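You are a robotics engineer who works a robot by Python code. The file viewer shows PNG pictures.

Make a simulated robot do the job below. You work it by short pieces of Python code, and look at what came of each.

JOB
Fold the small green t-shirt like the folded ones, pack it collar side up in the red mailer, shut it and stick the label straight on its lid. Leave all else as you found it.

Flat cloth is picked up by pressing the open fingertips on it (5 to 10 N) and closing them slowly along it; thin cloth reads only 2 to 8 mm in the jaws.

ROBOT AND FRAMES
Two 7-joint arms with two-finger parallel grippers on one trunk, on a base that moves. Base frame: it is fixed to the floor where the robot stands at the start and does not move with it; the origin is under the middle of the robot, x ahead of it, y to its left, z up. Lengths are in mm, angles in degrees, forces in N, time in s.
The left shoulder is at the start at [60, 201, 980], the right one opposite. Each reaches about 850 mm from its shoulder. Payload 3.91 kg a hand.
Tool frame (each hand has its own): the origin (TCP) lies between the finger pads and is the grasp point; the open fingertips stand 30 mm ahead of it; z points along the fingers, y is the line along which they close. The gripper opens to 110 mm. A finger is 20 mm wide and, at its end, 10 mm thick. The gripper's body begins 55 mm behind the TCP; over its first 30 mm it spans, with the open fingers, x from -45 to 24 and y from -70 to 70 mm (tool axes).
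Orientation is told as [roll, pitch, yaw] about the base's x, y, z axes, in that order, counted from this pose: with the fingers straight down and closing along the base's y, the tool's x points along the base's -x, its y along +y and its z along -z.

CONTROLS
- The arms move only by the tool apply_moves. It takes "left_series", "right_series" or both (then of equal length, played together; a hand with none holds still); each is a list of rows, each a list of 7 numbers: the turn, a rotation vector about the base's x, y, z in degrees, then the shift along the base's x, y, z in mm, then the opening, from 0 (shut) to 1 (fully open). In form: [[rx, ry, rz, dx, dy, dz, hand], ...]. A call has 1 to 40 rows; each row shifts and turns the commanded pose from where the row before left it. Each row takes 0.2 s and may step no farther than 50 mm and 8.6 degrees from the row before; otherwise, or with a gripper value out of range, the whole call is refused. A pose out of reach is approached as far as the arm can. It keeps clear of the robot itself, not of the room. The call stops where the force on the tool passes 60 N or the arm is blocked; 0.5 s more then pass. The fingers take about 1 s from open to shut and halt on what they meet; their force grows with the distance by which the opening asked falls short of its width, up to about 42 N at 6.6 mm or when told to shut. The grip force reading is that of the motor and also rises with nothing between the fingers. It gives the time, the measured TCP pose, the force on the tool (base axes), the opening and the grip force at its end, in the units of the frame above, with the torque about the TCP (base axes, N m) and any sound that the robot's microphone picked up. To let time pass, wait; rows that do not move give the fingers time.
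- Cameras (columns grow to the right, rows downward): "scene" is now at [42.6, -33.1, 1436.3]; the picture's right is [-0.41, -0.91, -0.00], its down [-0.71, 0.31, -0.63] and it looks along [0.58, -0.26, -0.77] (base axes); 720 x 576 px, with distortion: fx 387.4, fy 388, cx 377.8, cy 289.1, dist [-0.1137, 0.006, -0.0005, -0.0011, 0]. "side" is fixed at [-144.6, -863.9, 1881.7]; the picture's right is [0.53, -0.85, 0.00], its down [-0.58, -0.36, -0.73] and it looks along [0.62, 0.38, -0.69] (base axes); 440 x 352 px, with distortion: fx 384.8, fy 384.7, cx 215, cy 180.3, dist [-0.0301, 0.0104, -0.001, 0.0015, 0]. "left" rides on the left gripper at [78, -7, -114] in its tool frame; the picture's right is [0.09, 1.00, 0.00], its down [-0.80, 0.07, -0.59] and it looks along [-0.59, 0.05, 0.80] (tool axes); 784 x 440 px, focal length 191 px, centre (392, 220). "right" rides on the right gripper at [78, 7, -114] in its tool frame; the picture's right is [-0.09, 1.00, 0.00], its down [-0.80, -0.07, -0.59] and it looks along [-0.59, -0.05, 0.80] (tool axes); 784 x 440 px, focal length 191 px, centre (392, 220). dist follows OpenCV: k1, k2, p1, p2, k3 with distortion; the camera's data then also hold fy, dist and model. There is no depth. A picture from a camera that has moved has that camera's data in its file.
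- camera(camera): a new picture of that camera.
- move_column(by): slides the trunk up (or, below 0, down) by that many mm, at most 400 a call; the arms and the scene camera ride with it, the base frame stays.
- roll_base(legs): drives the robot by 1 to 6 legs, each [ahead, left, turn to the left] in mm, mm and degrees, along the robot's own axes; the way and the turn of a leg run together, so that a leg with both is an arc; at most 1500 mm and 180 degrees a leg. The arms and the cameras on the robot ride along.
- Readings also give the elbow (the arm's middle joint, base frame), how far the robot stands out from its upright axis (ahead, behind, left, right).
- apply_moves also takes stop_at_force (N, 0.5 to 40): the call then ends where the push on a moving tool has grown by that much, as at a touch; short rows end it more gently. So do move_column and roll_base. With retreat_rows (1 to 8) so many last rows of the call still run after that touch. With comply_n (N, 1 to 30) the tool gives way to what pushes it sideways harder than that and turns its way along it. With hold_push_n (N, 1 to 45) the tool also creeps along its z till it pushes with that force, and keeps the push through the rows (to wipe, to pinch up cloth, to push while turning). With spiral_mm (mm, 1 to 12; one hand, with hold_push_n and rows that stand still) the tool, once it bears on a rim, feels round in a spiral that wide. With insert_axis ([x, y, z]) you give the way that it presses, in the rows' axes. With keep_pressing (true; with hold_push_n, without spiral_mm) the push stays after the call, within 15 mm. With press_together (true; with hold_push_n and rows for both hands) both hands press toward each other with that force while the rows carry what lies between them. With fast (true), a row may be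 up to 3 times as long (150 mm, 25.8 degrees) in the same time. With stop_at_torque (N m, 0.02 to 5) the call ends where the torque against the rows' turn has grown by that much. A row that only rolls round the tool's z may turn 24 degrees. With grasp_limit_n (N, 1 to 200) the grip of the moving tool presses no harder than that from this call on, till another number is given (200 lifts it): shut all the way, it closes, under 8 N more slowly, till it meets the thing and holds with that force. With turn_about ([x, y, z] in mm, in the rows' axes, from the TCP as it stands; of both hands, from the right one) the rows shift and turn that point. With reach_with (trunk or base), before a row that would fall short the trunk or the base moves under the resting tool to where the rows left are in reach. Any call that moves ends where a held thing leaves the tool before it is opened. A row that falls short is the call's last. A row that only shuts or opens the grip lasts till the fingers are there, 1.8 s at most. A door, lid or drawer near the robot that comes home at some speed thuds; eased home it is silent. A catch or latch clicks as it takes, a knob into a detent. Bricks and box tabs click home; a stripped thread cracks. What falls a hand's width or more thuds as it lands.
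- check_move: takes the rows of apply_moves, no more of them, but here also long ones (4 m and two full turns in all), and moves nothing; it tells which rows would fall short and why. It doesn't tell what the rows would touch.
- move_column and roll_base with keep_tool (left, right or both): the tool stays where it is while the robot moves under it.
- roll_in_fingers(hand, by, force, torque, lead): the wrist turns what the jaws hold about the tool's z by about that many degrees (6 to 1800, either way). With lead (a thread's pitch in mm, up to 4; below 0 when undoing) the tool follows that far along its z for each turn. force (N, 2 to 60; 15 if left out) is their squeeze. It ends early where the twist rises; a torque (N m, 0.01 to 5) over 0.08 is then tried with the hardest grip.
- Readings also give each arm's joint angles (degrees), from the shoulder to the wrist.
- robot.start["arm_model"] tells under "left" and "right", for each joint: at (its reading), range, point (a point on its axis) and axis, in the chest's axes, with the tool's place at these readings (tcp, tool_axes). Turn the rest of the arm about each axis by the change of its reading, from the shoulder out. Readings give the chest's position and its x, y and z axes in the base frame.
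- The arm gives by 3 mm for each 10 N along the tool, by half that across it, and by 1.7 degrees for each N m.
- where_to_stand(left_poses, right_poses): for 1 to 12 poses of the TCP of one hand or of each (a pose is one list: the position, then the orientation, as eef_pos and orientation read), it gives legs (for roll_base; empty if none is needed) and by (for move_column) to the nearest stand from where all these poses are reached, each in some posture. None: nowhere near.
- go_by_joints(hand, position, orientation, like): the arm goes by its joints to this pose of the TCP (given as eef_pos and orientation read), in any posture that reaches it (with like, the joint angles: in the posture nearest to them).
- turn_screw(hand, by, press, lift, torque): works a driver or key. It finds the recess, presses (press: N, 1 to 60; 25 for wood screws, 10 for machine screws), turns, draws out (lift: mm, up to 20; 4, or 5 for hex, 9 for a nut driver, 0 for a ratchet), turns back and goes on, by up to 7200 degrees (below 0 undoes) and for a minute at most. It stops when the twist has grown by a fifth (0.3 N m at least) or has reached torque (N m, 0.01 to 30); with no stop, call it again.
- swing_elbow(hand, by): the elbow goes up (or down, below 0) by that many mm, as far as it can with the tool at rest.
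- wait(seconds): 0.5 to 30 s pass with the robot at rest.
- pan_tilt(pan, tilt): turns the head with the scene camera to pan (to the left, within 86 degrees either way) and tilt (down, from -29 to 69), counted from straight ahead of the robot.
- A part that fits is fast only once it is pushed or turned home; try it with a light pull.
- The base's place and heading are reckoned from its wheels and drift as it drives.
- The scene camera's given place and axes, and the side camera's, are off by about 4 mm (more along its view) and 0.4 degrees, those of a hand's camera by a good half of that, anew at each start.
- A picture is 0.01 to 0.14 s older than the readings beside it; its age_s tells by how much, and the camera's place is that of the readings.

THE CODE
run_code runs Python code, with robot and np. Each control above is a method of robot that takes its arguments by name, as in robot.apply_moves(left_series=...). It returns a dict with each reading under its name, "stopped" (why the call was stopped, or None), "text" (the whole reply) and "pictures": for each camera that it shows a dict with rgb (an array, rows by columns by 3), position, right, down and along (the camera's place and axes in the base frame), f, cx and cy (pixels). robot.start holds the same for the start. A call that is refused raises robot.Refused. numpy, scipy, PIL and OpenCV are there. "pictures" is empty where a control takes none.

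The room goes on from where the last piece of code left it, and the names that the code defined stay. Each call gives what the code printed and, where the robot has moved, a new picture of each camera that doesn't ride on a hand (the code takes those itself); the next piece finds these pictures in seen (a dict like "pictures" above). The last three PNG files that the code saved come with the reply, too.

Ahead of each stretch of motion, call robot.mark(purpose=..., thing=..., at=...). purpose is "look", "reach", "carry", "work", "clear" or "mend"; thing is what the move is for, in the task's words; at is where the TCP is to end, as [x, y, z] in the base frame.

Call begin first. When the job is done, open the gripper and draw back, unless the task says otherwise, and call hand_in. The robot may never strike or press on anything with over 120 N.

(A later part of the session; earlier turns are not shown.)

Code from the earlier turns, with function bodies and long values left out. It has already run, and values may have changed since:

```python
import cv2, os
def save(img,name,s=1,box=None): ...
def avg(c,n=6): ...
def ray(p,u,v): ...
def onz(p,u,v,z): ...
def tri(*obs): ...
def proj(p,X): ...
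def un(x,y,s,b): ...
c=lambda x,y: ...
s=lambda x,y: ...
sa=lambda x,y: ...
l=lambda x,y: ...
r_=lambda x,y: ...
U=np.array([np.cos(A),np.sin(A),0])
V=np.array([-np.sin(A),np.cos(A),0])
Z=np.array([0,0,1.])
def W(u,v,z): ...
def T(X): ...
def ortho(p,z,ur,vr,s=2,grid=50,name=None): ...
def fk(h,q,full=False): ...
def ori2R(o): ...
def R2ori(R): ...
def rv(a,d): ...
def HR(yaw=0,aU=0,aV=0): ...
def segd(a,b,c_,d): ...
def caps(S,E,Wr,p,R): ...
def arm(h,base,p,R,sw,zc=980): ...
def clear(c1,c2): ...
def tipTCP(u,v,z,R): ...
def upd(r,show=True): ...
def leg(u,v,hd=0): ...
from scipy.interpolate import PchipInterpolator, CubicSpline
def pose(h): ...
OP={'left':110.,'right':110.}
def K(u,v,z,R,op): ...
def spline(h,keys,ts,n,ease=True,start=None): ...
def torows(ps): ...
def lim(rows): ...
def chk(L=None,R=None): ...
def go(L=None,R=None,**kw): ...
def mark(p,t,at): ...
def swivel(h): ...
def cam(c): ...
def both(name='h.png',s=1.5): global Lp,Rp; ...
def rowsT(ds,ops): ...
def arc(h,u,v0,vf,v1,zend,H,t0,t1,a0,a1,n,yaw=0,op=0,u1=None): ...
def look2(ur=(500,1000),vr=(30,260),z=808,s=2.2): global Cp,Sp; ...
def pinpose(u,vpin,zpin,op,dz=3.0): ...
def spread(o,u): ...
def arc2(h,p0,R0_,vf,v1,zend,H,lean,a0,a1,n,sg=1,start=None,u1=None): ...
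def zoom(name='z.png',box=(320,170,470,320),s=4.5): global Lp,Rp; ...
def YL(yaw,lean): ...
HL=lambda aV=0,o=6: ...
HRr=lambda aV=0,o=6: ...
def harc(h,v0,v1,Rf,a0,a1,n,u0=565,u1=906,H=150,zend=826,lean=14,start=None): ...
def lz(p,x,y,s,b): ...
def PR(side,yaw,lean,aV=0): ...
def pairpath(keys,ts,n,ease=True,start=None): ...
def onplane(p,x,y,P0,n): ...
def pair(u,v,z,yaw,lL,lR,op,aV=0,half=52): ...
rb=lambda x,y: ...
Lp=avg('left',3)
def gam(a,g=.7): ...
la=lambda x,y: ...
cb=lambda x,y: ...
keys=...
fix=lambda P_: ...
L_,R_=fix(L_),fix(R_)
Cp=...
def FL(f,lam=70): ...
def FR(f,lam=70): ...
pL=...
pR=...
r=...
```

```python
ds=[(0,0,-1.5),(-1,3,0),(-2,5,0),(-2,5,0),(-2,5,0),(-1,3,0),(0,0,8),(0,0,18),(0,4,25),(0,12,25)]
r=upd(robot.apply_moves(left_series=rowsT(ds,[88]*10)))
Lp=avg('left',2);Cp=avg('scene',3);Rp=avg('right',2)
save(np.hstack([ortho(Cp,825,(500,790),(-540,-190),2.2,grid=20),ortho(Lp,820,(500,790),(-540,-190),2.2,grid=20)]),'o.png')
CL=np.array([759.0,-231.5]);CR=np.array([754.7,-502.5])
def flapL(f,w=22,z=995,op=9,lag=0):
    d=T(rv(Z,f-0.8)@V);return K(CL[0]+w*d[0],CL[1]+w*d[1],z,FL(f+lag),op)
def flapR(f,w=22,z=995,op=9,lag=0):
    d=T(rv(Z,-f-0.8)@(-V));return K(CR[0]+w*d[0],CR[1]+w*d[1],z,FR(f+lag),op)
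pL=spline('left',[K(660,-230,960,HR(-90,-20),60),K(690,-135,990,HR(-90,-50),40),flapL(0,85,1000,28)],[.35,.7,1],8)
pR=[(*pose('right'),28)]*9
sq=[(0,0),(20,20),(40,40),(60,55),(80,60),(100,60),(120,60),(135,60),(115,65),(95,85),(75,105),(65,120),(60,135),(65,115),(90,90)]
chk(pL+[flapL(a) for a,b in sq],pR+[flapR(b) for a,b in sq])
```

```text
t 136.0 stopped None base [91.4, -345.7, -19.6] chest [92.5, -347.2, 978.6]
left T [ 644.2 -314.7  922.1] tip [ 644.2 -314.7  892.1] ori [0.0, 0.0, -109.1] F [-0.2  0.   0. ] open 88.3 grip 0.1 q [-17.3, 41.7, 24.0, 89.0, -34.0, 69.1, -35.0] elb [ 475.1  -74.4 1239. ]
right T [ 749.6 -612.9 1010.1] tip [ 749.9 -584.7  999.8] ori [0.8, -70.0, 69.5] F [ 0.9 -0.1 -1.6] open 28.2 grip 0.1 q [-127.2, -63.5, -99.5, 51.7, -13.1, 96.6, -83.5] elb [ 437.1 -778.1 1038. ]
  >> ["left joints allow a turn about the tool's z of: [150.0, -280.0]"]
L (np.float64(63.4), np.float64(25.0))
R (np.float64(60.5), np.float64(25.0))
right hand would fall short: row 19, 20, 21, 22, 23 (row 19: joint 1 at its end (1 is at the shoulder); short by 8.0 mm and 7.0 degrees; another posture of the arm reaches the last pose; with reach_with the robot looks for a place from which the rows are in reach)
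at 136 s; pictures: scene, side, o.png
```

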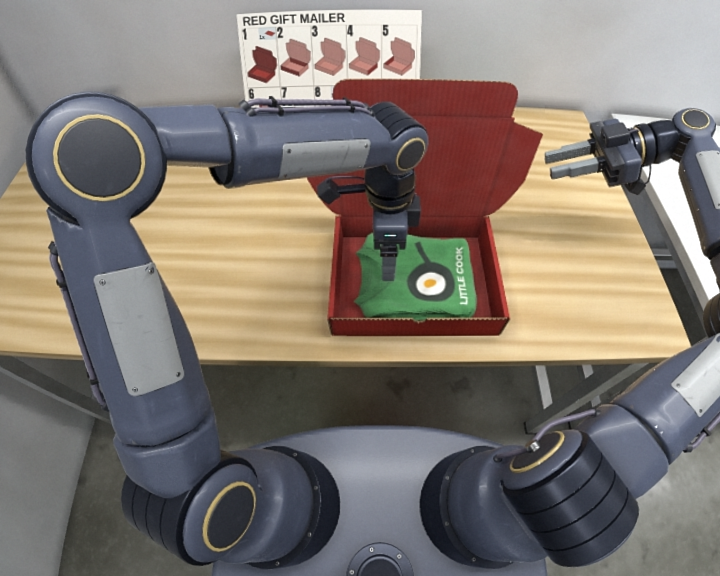

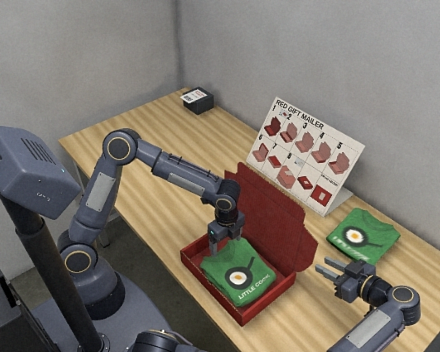

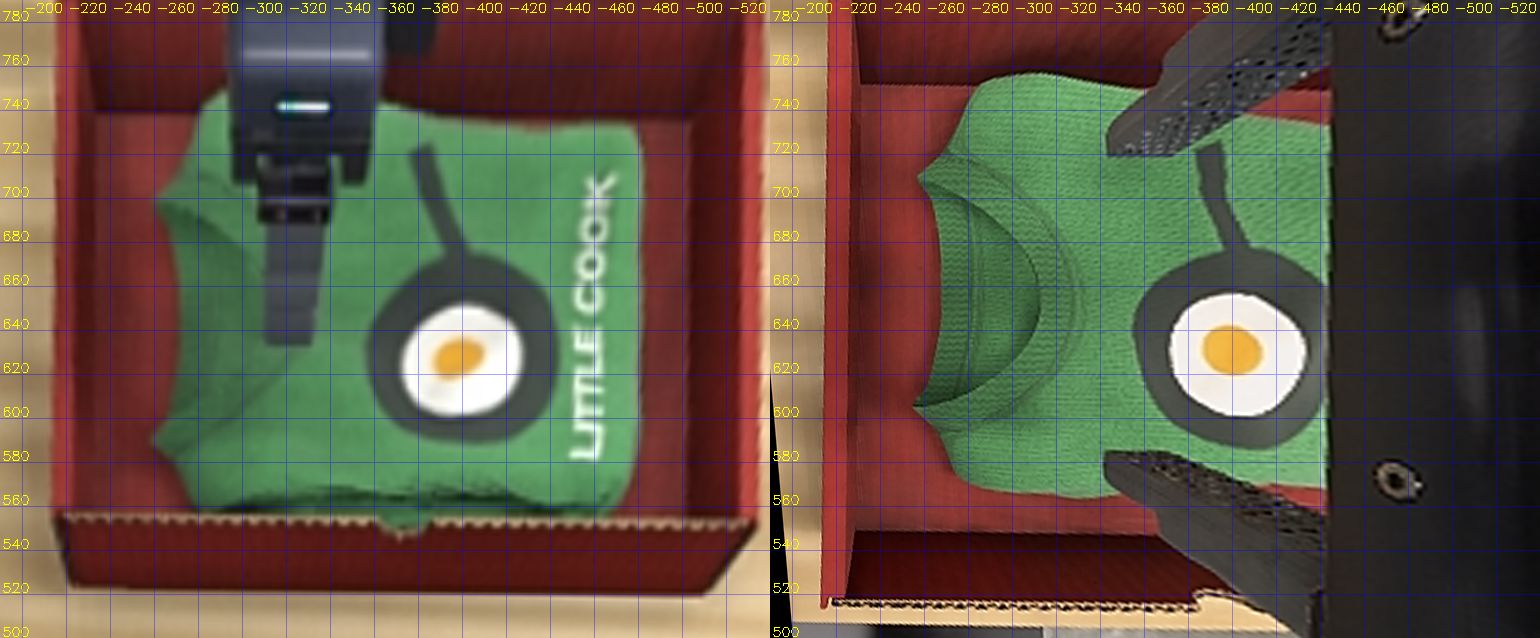

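```python
BY=rv(Z,-0.9)           # the mailer's turn against the table frame
CF=W(759.2,-232,1083)   # left end of the front flap's crease
def frontF(f,dv=-22,w=34,op=7,lag=0):
    Rf=BY@rv(V,-f);tip=CF+BY@V*dv+Rf@Z*w
    return K(*T(tip),BY@rv(V,-(f+lag))@HR(-90,-90),op)
pL=spline('left',[K(660,-250,985,HR(-90,-30),62),K(685,-200,1085,HR(-90,-66),40),frontF(0,24,op=26)],[.33,.7,1],16)
r=chk(pL+[frontF(f) for f in range(0,145,12)])
if 'every row' in r['text']:
    mark('reach',"red mailer: lid's front flap",frontF(0)[0])
    go(pL);Lp=avg('left',3);save(np.rot90(Lp['rgb'],2),'h.png',2)
```

```text
L (np.float64(46.0), np.float64(12.0))
left hand would fall short: row 29 (row 29: joint 3, 7 at its end (1 is at the shoulder); short by 7.0 mm and 10.0 degrees; another posture of the arm reaches the last pose; with reach_with the robot looks for a place from which the rows are in reach)
at 136 s; pictures: scene, side
```

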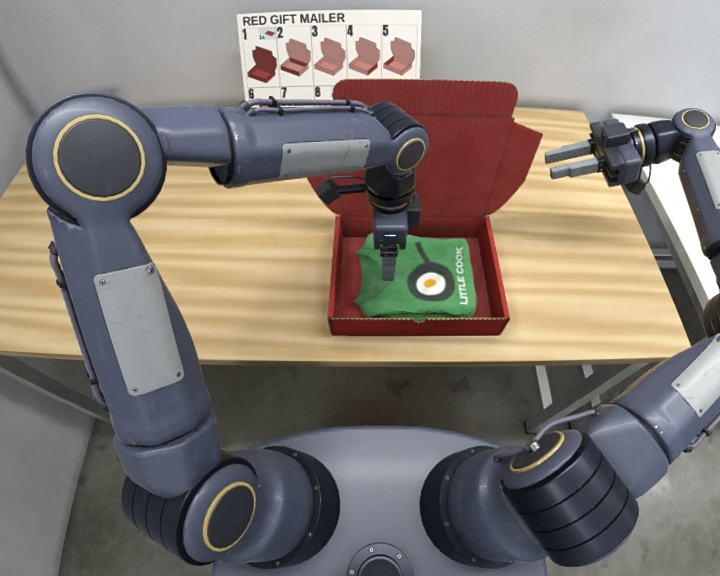

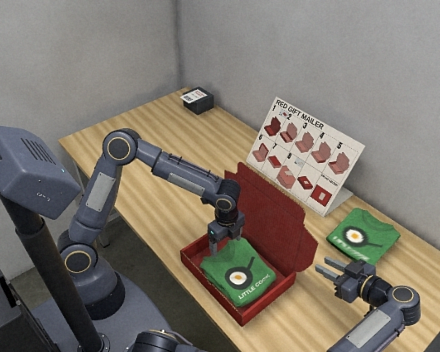

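```python
def frontF(f,dv=-22,w=34,op=7,lag=0):
    Rf=BY@rv(V,-f);tip=CF+BY@V*dv+Rf@Z*w
    return K(*T(tip),BY@rv(V,-(f+lag))@HR(90,-90),op)
def fpath(h,fn,n,ease=True,first=True):
    s=np.linspace(0,1,n+1)
    if ease:
        a=min(.25,2./n);vv=np.minimum(1,np.minimum((s[:-1]+.5/n)/a,(1-s[:-1]-.5/n)/a));s=np.r_[0,np.cumsum(vv)]/vv.sum()
    ps=[fn(float(min(x,1))) for x in s]
    if first: ps[0]=(*pose(h),OP[h])
    return ps
e=T(CF+BY@V*24+Z*34)
pp=PchipInterpolator([0,.35,.72,1],[[644,-315,892],[645,-255,985],[675,-200,1095],e])
pL=fpath('left',lambda s:K(*pp(s),rv(Z,-.9*s)@HR(-90+180*s,-90*s),88-62*s),26)
r=chk(pL+[frontF(f) for f in range(0,151,15)]+[frontF(130,24,op=20)])
for p in pL[::3]: print(T(p[0]+p[1]@np.array([98,0,-114])),T(p[0]+p[1]@np.array([0,70,-70])),T(p[0]+p[1]@np.array([0,-70,-70])))
if 'every row' in r['text']:
    mark('reach',"red mailer: lid's front flap",frontF(0)[0])
    go(pL);Lp=avg('left',3);save(Lp['rgb'],'h.png',2)
```

```text
L (np.float64(47.5), np.float64(20.0))
every row is in reach
[ 644.3 -216.7 1036.1] [ 714.2 -314.9  992.1] [ 574.2 -314.6  992.1]
[ 618.8 -187.3 1043.6] [ 711.7 -269.1 1010. ] [ 576.4 -304.8 1014.7]
[ 585.1 -158.2 1057.5] [ 700.1 -206.  1027.1] [ 588.8 -286.3 1054.5]
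[ 560.6 -142.8 1080.5] [ 680.4 -155.4 1036.6] [ 609.9 -260.  1097.3]
[ 552.2 -129.7 1120.1] [ 658.5 -116.9 1049.7] [ 639.5 -221.2 1141.2]
[ 565.  -112.2 1171.2] [ 641.8  -91.2 1070.6] [ 677.2 -173.9 1177.9]
[ 596.9  -96.5 1210.6] [ 632.1  -85.4 1087.9] [ 716.8 -135.5 1187.5]
[ 652.3  -82.8 1227. ] [ 640.5  -94.1 1099.8] [ 761.5 -113.8 1167.4]
[ 732.5  -67.4 1222.7] [ 675.3 -103.5 1113.7] [ 814.1 -106.8 1132. ]
t 142.3 stopped None base [91.4, -345.7, -19.6] chest [92.8, -346.7, 978.6]
left T [ 759.8 -177.7 1117. ] tip [ 759.3 -207.7 1117. ] ori [27.8, 90.0, 98.0] F [-0.3 -0.1 -0.3] open 25.3 grip 0.1 q [17.1, 38.5, 15.4, 69.4, 60.0, 86.7, 73.6] elb [ 462.5   51.4 1206. ]
right T [ 749.5 -612.3 1010.3] tip [ 749.8 -584.2 1000. ] ori [0.8, -69.9, 69.5] F [ 1.  -0.2 -1.5] open 28.2 grip 0.1 q [-127.1, -63.5, -99.5, 51.7, -13.1, 96.6, -83.5] elb [ 437.1 -778.1 1038. ]
  >> ["left joints allow a turn about the tool's z of: [310.0, -100.0]"]
at 142 s; pictures: scene, side, h.png
```

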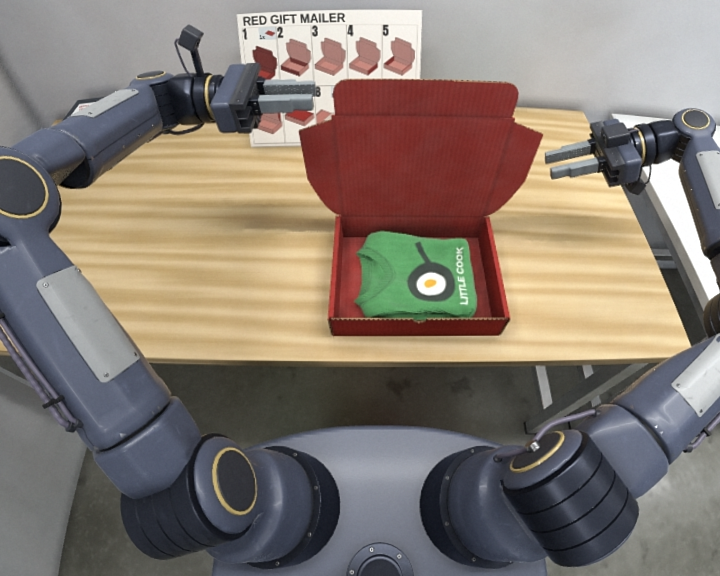

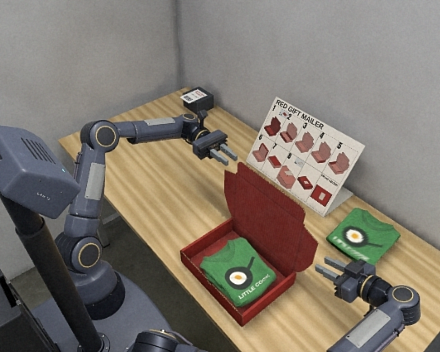

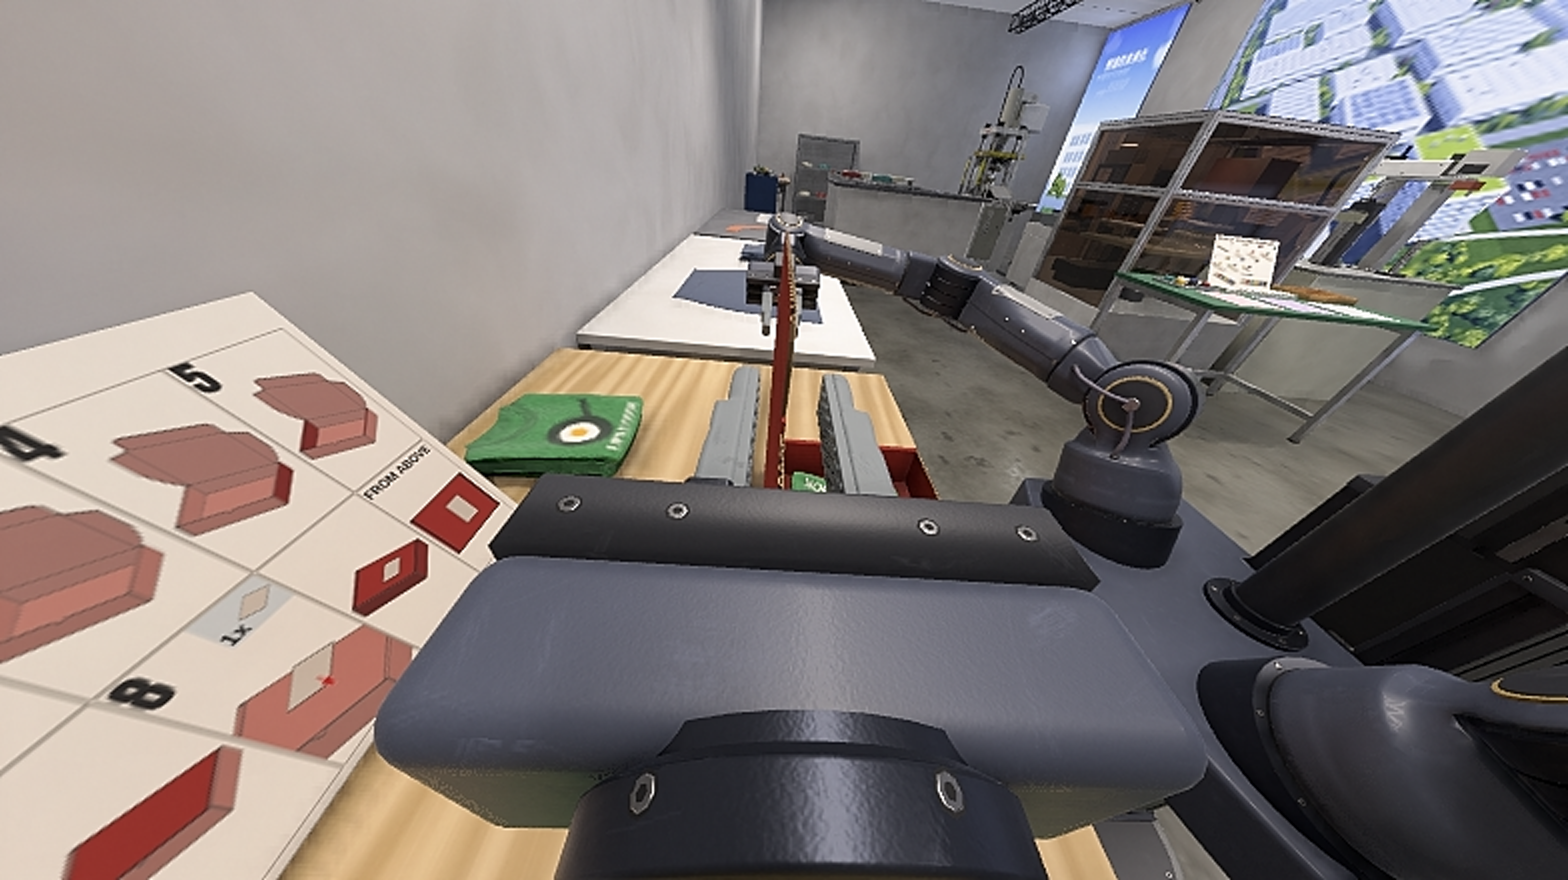

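```python
im=Lp['rgb'].copy();s_=8;b=(360,105,430,250)
z=cv2.resize(im[b[1]:b[3],b[0]:b[2]],None,fx=s_,fy=s_,interpolation=cv2.INTER_CUBIC)
def dots(z,p,pts,b,s_,col=(0,255,255),rad=3):
    for q in proj(p,pts): cv2.circle(z,(int((q[0]-b[0]+.5)*s_),int((q[1]-b[1]+.5)*s_)),rad,col,-1)
dots(z,Lp,[W(759.2,-233,zz) for zz in (1083,1100,1117,1125)]+[W(759,-253,1143),W(755,-480,1143)],b,s_)
p,R=pose('left');dots(z,Lp,[p+R@np.array([x,y,30]) for x in(-10,10) for y in (-12.65,12.65)],b,s_,(255,255,0))
Rp=avg('right',3);b2=(360,150,430,295);z2=cv2.resize(Rp['rgb'][b2[1]:b2[3],b2[0]:b2[2]],None,fx=s_,fy=s_,interpolation=cv2.INTER_CUBIC)
dots(z2,Rp,[W(753.9,-556,zz) for zz in (980,1000,1020,1040)],b2,s_)
p,R=pose('right');dots(z2,Rp,[p+R@np.array([x,y,30]) for x in(-10,10) for y in (-14.1,14.1)],b2,s_,(255,255,0))
save(np.hstack([z,z2]),'z.png')
```

```text
at 142 s; pictures: z.png
```

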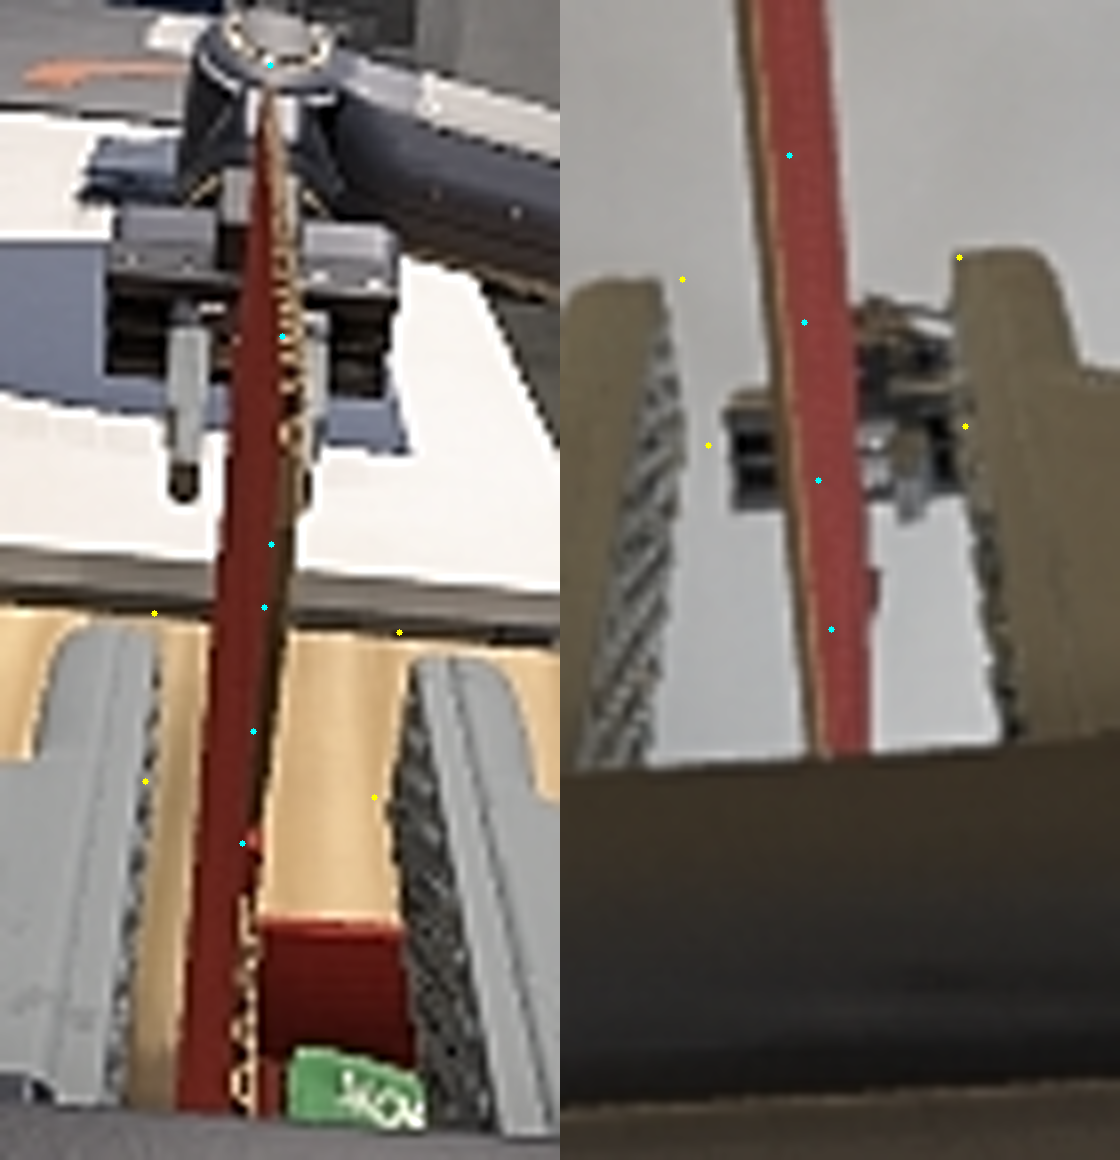

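```python
CF=W(759.2,-232,1084.5)
p1=fpath('left',lambda s:frontF(0,24-46*s,op=26 if s<.9 else 7),5)
p1+=[p1[-1]]*2
mark('work',"red mailer: fold the lid's front flap in",frontF(132,lag=8)[0])
r=go(p1);T0=np.array(r['left_ft_torque']);F0=np.array(r['left_ft_force']);print(T0,F0)
p2=fpath('left',lambda s:frontF(82*s,lag=8*min(1,s*4)),14)
r=go(p2);print('torque about V',(np.array(r['left_ft_torque'])-T0)@V,r['left_ft_torque'])
Lp=avg('left',2);save(Lp['rgb'],'h.png',2)
```

```text
t 143.8 stopped None base [91.4, -345.7, -19.6] chest [92.8, -346.8, 978.6]
left T [ 759.5 -223.8 1118.3] tip [ 759.  -253.8 1118.3] ori [56.1, 90.0, 126.3] F [-0.2 -0.3 -0.1] open 6.7 grip 0.0 q [12.9, 38.7, 16.5, 72.0, 61.0, 80.8, 72.9] elb [ 467.4   37.2 1210. ]
right T [ 749.5 -612.4 1010.2] tip [ 749.8 -584.3  999.9] ori [0.8, -69.9, 69.5] F [ 0.9 -0.  -1.4] open 28.2 grip 0.1 q [-127.1, -63.5, -99.5, 51.7, -13.1, 96.6, -83.5] elb [ 437.1 -778.1 1038. ]
  >> ["left joints allow a turn about the tool's z of: [310.0, -100.0]"]
[-0.  0.  0.] [-0.3 -0.2 -0.1]
Traceback (most recent call last):
  File "code57", line 8, in <module>
    r=go(p2);print('torque about V',(np.array(r['left_ft_torque'])-T0)@V,r['left_ft_torque'])
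  File "code10", line 36, in go
    r=robot.apply_moves(**kw)
Refused: row 3 steps farther than a row can; nothing moved
at 144 s; pictures: scene, side
```

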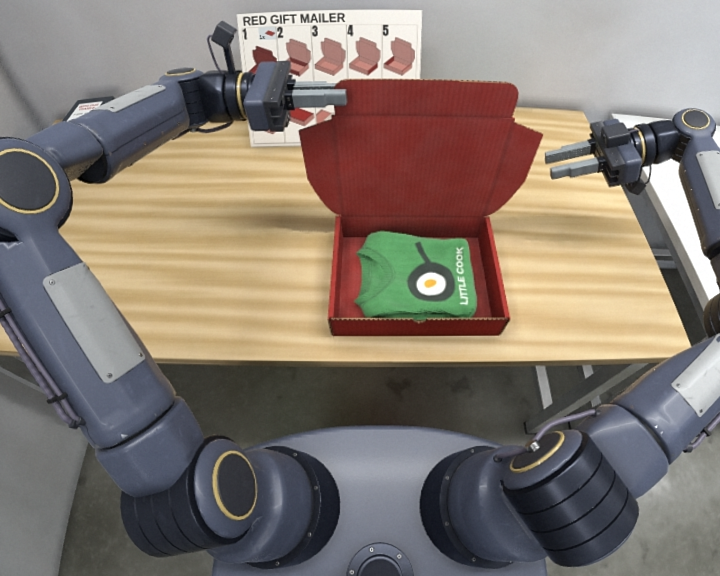

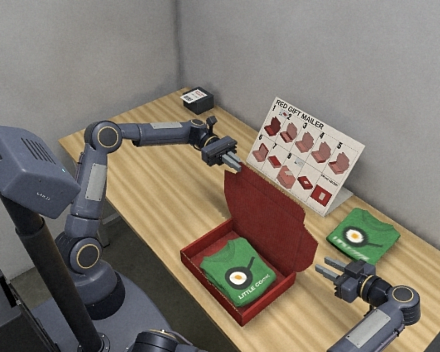

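```python
def ff(h): # hand angle h: the flap lags by up to 8 degrees in the loose fork
    lag=min(8,h*.4);return frontF(h-lag,lag=lag)
p2=fpath('left',lambda s:ff(95*s),14);print(lim(torows(p2)))
r=go(p2);print('torque about V',(np.array(r['left_ft_torque'])-T0)@V,r['left_ft_torque'])
Lp=avg('left',2);save(np.rot90(Lp['rgb'],-1),'h.png',1.6)
```

```text
(np.float64(4.7), np.float64(7.9))
t 147.1 stopped None base [91.4, -345.7, -19.6] chest [92.3, -346.6, 978.6]
left T [ 724.2 -224.3 1089.2] tip [ 723.6 -254.3 1089.2] ori [-90.0, -5.2, -20.1] F [-1.5 -0.5  6.1] open 7.6 grip 4.6 q [23.3, 37.3, 28.9, 83.5, 56.0, 74.3, -27.4] elb [ 449.3   71.2 1204. ]
right T [ 749.4 -612.4 1010.3] tip [ 749.7 -584.2 1000. ] ori [0.8, -69.9, 69.5] F [ 0.8 -0.2 -1.4] open 28.2 grip 0.0 q [-127.2, -63.6, -99.5, 51.6, -13.2, 96.7, -83.5] elb [ 437.1 -778.1 1037. ]
  >> ["left joints allow a turn about the tool's z of: [220.0, -200.0]"]
torque about V 0.10663900710505336 [-0.06, 0.13, 0.03]
at 147 s; pictures: scene, side, h.png
```

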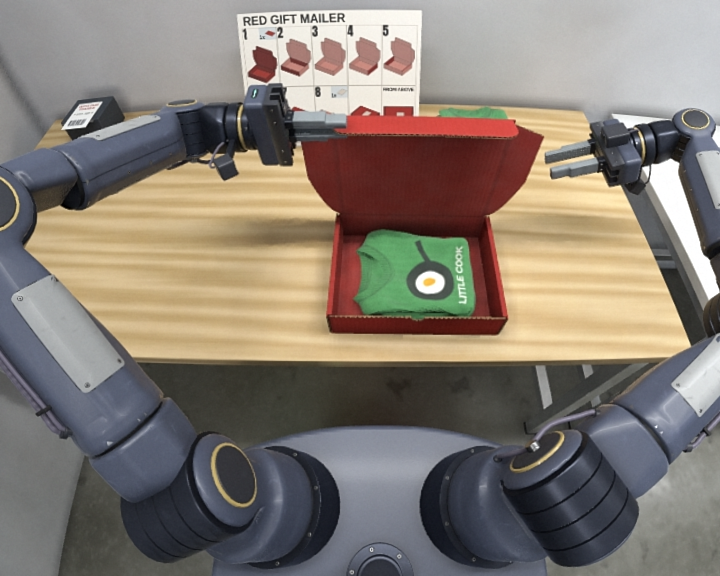

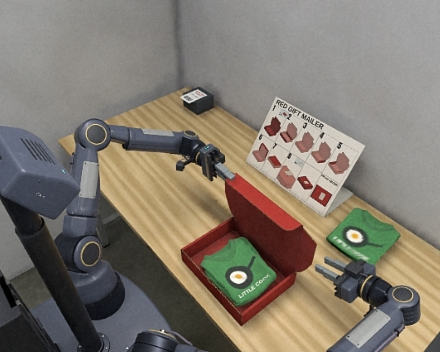

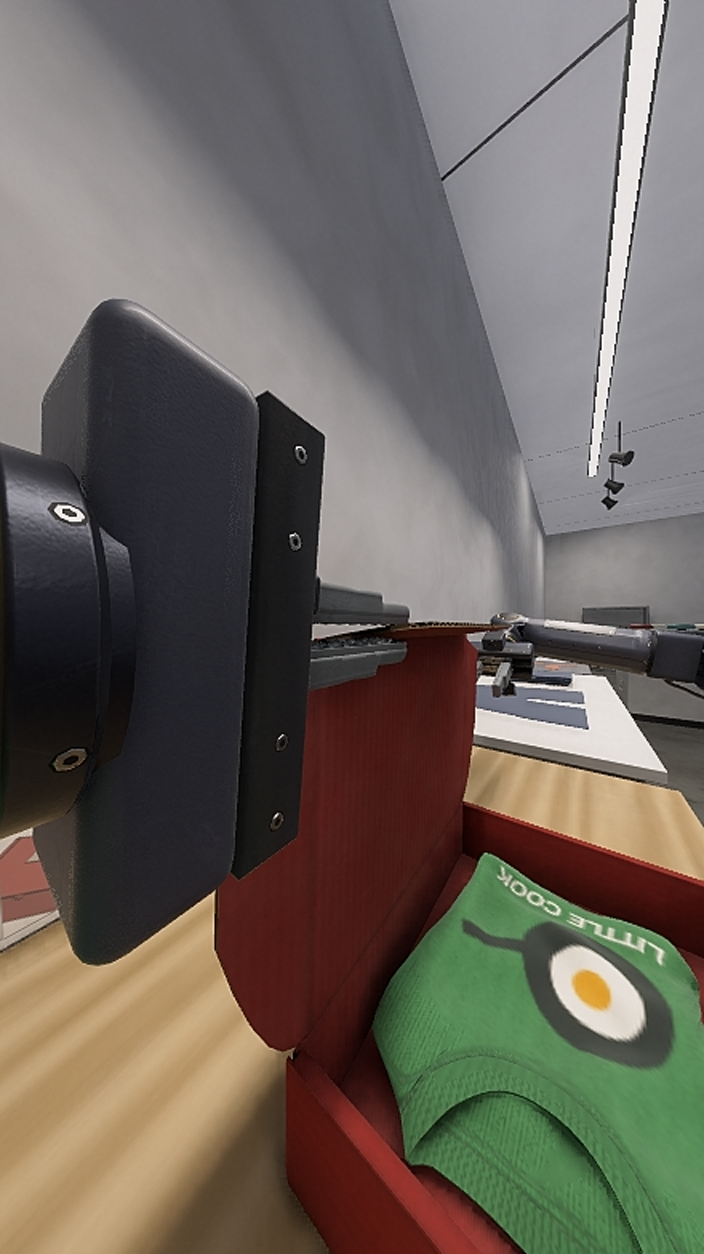

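```python
Cp=avg('scene',3);Rp=avg('right',3);Sp=avg('side',4)
def vview(p,v,ur,zr,s=3,grid=20):
    "rectify onto the vertical plane at v; u grows to the right"
    us=np.arange(ur[0],ur[1],1/s);zs=np.arange(zr[1],zr[0],-1/s)
    zz,uu=np.meshgrid(zs,us,indexing='ij');X=uu.reshape(-1,1)*U+v*V+zz.reshape(-1,1)*Z
    px=proj(p,X).reshape(len(zs),len(us),2).astype(np.float32)
    im=np.ascontiguousarray(cv2.remap(p['rgb'],px[...,0],px[...,1],cv2.INTER_CUBIC));ov=im.copy()
    for u in np.arange(np.ceil(ur[0]/grid)*grid,ur[1],grid):
        x=int((u-ur[0])*s);cv2.line(ov,(x,0),(x,len(zs)),(0,0,255),1)
        for a in(im,ov): cv2.putText(a,str(int(u)),(x+2,12),0,.42,(255,255,0),1)
    for z in np.arange(np.ceil(zr[0]/grid)*grid,zr[1],grid):
        y=int((zr[1]-z)*s);cv2.line(ov,(0,y),(len(us),y),(0,0,255),1)
        for a in(im,ov): cv2.putText(a,str(int(z)),(2,y-2),0,.42,(255,255,0),1)
    return cv2.addWeighted(im,.65,ov,.35,0)
save(np.hstack([vview(Lp,-232,(660,800),(790,1150),3),vview(Rp,-503,(660,800),(790,1150),3),vview(Sp,-503,(660,800),(790,1150),3)]),'z.png')
ortho(Cp,866,(500,790),(-540,-190),3,grid=20,name='o.png')
```

```text
at 147 s; pictures: z.png, o.png
```

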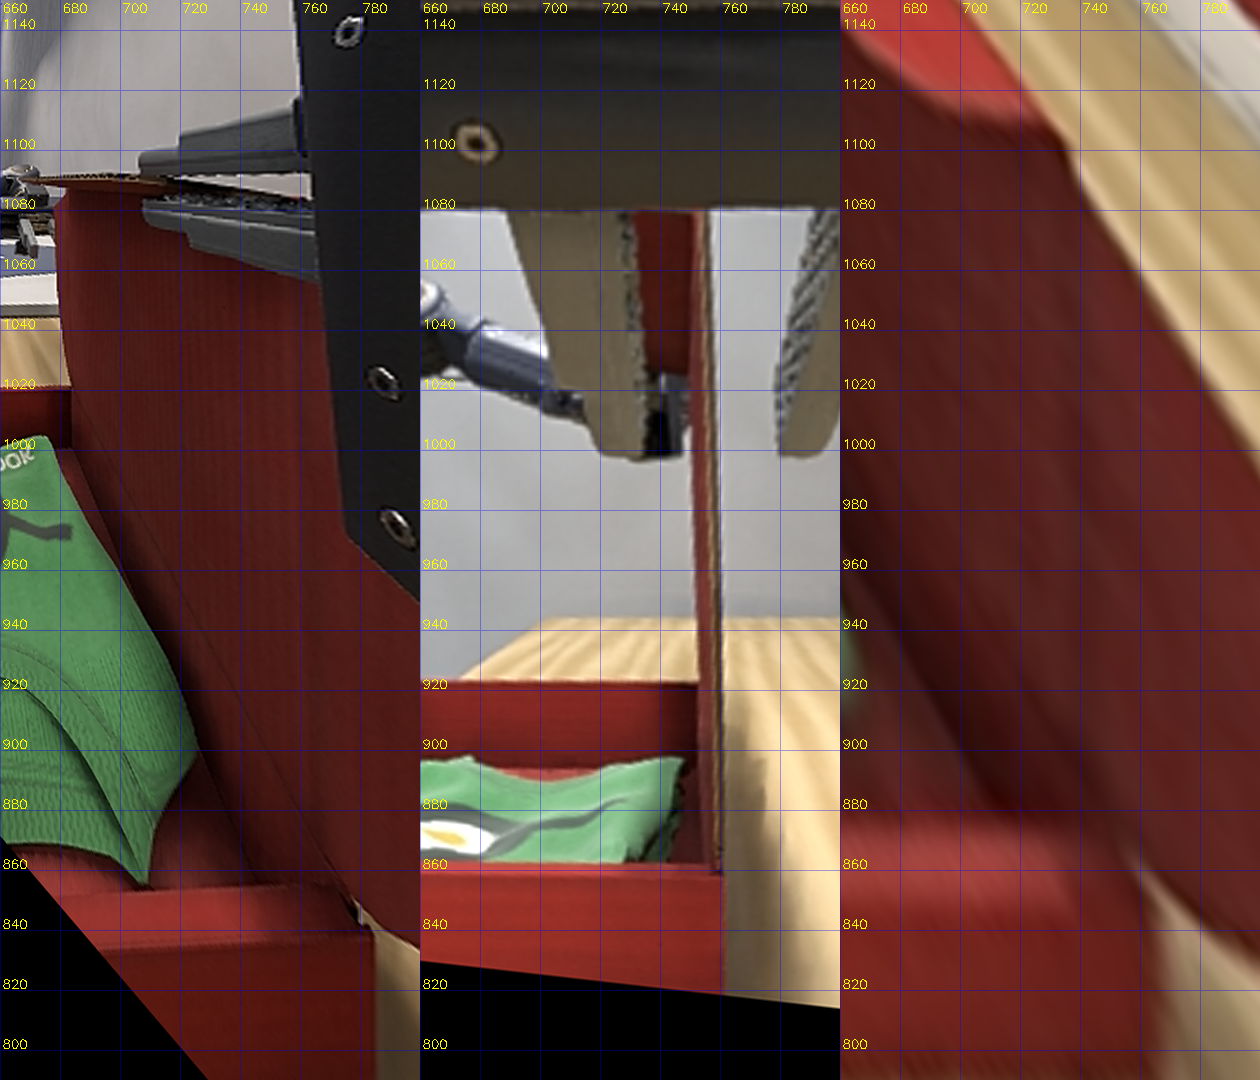

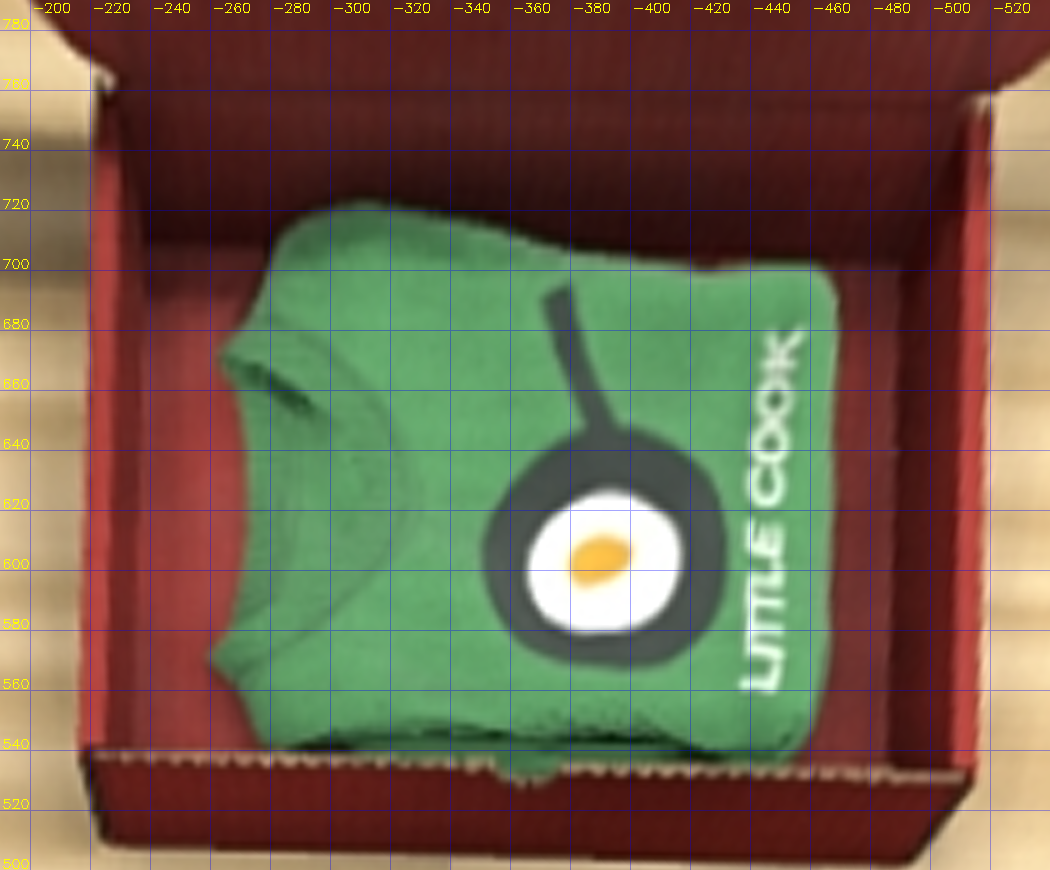

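```python
CF=W(759.5,-231.5,1084.5)
def ff(h,op=7,dv=-22,lagmax=13):
    lag=min(lagmax,8+(h-95)*.25);return frontF(h-lag,dv=dv,lag=lag,op=op)
p2=fpath('left',lambda s:ff(95+52*s),9);print(lim(torows(p2)))
r=go(p2)
def crease_moment(r,C):
    p=np.array(r['left_eef_pos']);return (np.array(r['left_ft_torque'])+np.cross((p-C)/1000,r['left_ft_force']))@V
print('moment',crease_moment(r,CF))
Lp=avg('left',2);Rp=avg('right',2);Cp=avg('scene',2)
save(np.hstack([vview(Lp,-232,(660,800),(960,1150),4),vview(Rp,-503,(660,800),(960,1150),4)]),'z.png')
```

```text
(np.float64(4.4), np.float64(7.4))
t 148.2 stopped stopped in row 5 (left hand): the held thing left the tool; the commanded pose is now the measured one base [91.4, -345.7, -19.6] chest [92.9, -346.6, 978.5]
left T [ 727.4 -222.  1073. ] tip [ 727.  -252.  1072.9] ori [-89.8, -25.9, -19.8] F [-0.7 -0.8 -1.8] open 1.8 grip 40.5 q [25.7, 39.5, 31.5, 83.8, 53.8, 72.7, -49.2] elb [ 454.9   79.4 1192. ]
right T [ 749.7 -612.3 1010.3] tip [ 750.  -584.1 1000. ] ori [0.8, -69.9, 69.5] F [ 0.7  0.1 -1.6] open 28.2 grip 0.1 q [-127.1, -63.5, -99.5, 51.7, -13.1, 96.6, -83.4] elb [ 437.1 -778.1 1038. ]
  >> ["left joints allow a turn about the tool's z of: [190.0, -230.0]", 'stopped in row 5 (left hand): the held thing left the tool; the commanded pose is now the measured one']
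moment 0.19703795960497197
at 149 s; pictures: scene, side, z.png
```

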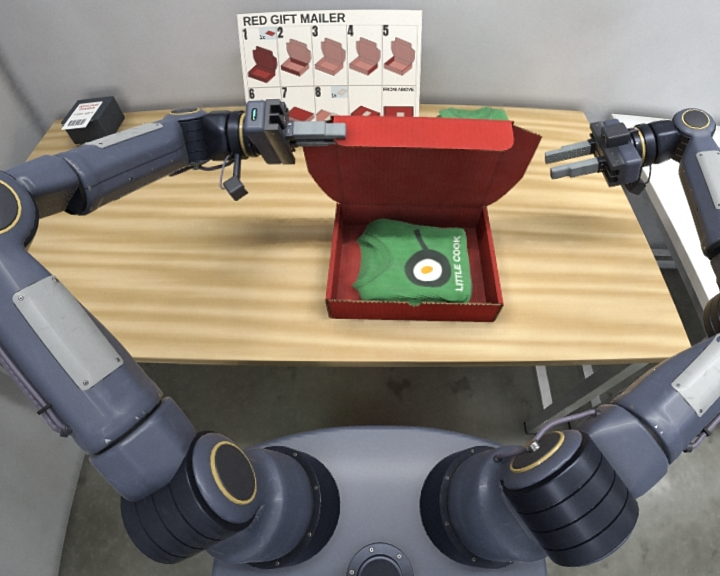

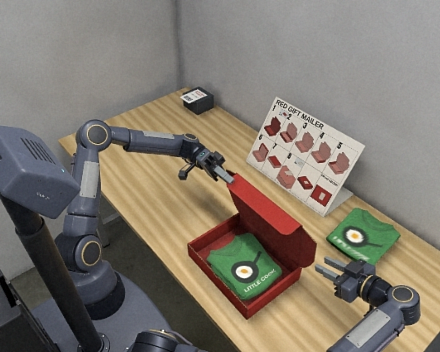

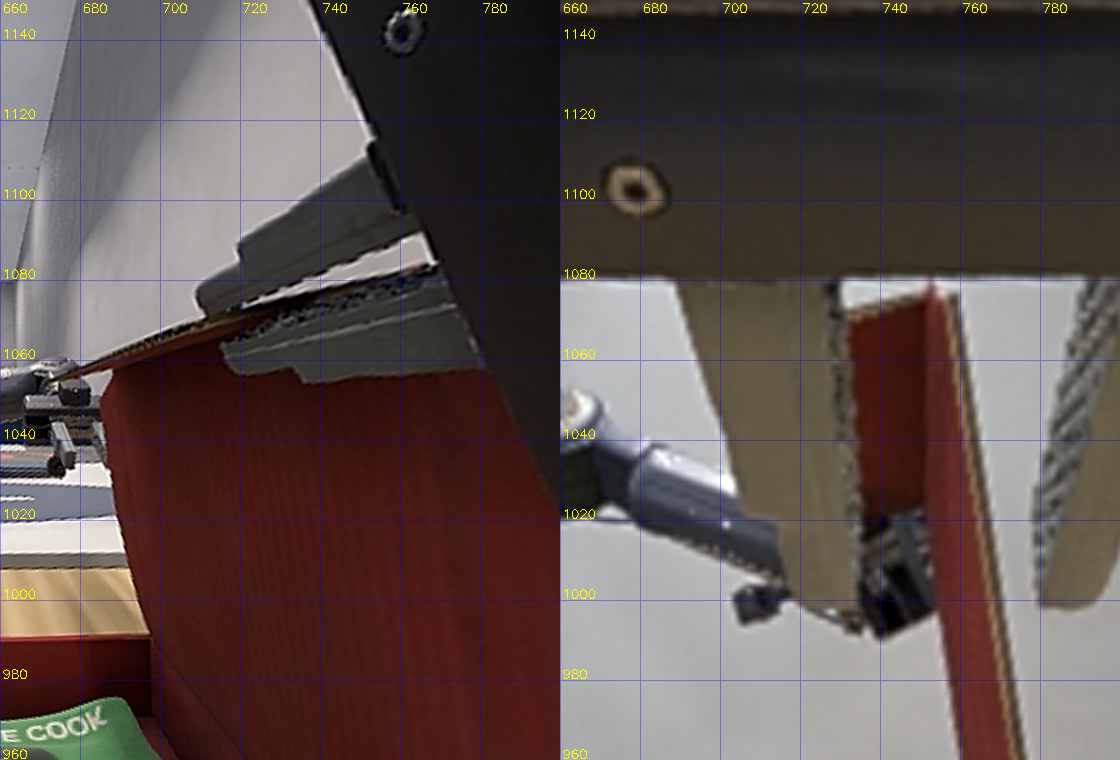

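```python
Lp=avg('left',3);Rp=avg('right',3);Cp=avg('scene',4);Sp=avg('side',4)
save(gam(Lp['rgb']),'a.png',7,(300,130,480,270))
save(Cp['rgb'],'b.png',5,(285,100,555,330))
save(Sp['rgb'],'c.png',7,(180,160,330,325))
print(T(Lp['position']),T(Lp['right']),T(Lp['down']))
```

```text
[ 657.  -106.1 1047.1] [ 0.4 -0.  -0.9] [0.8 0.6 0.3]
at 149 s; pictures: a.png, b.png, c.png
```

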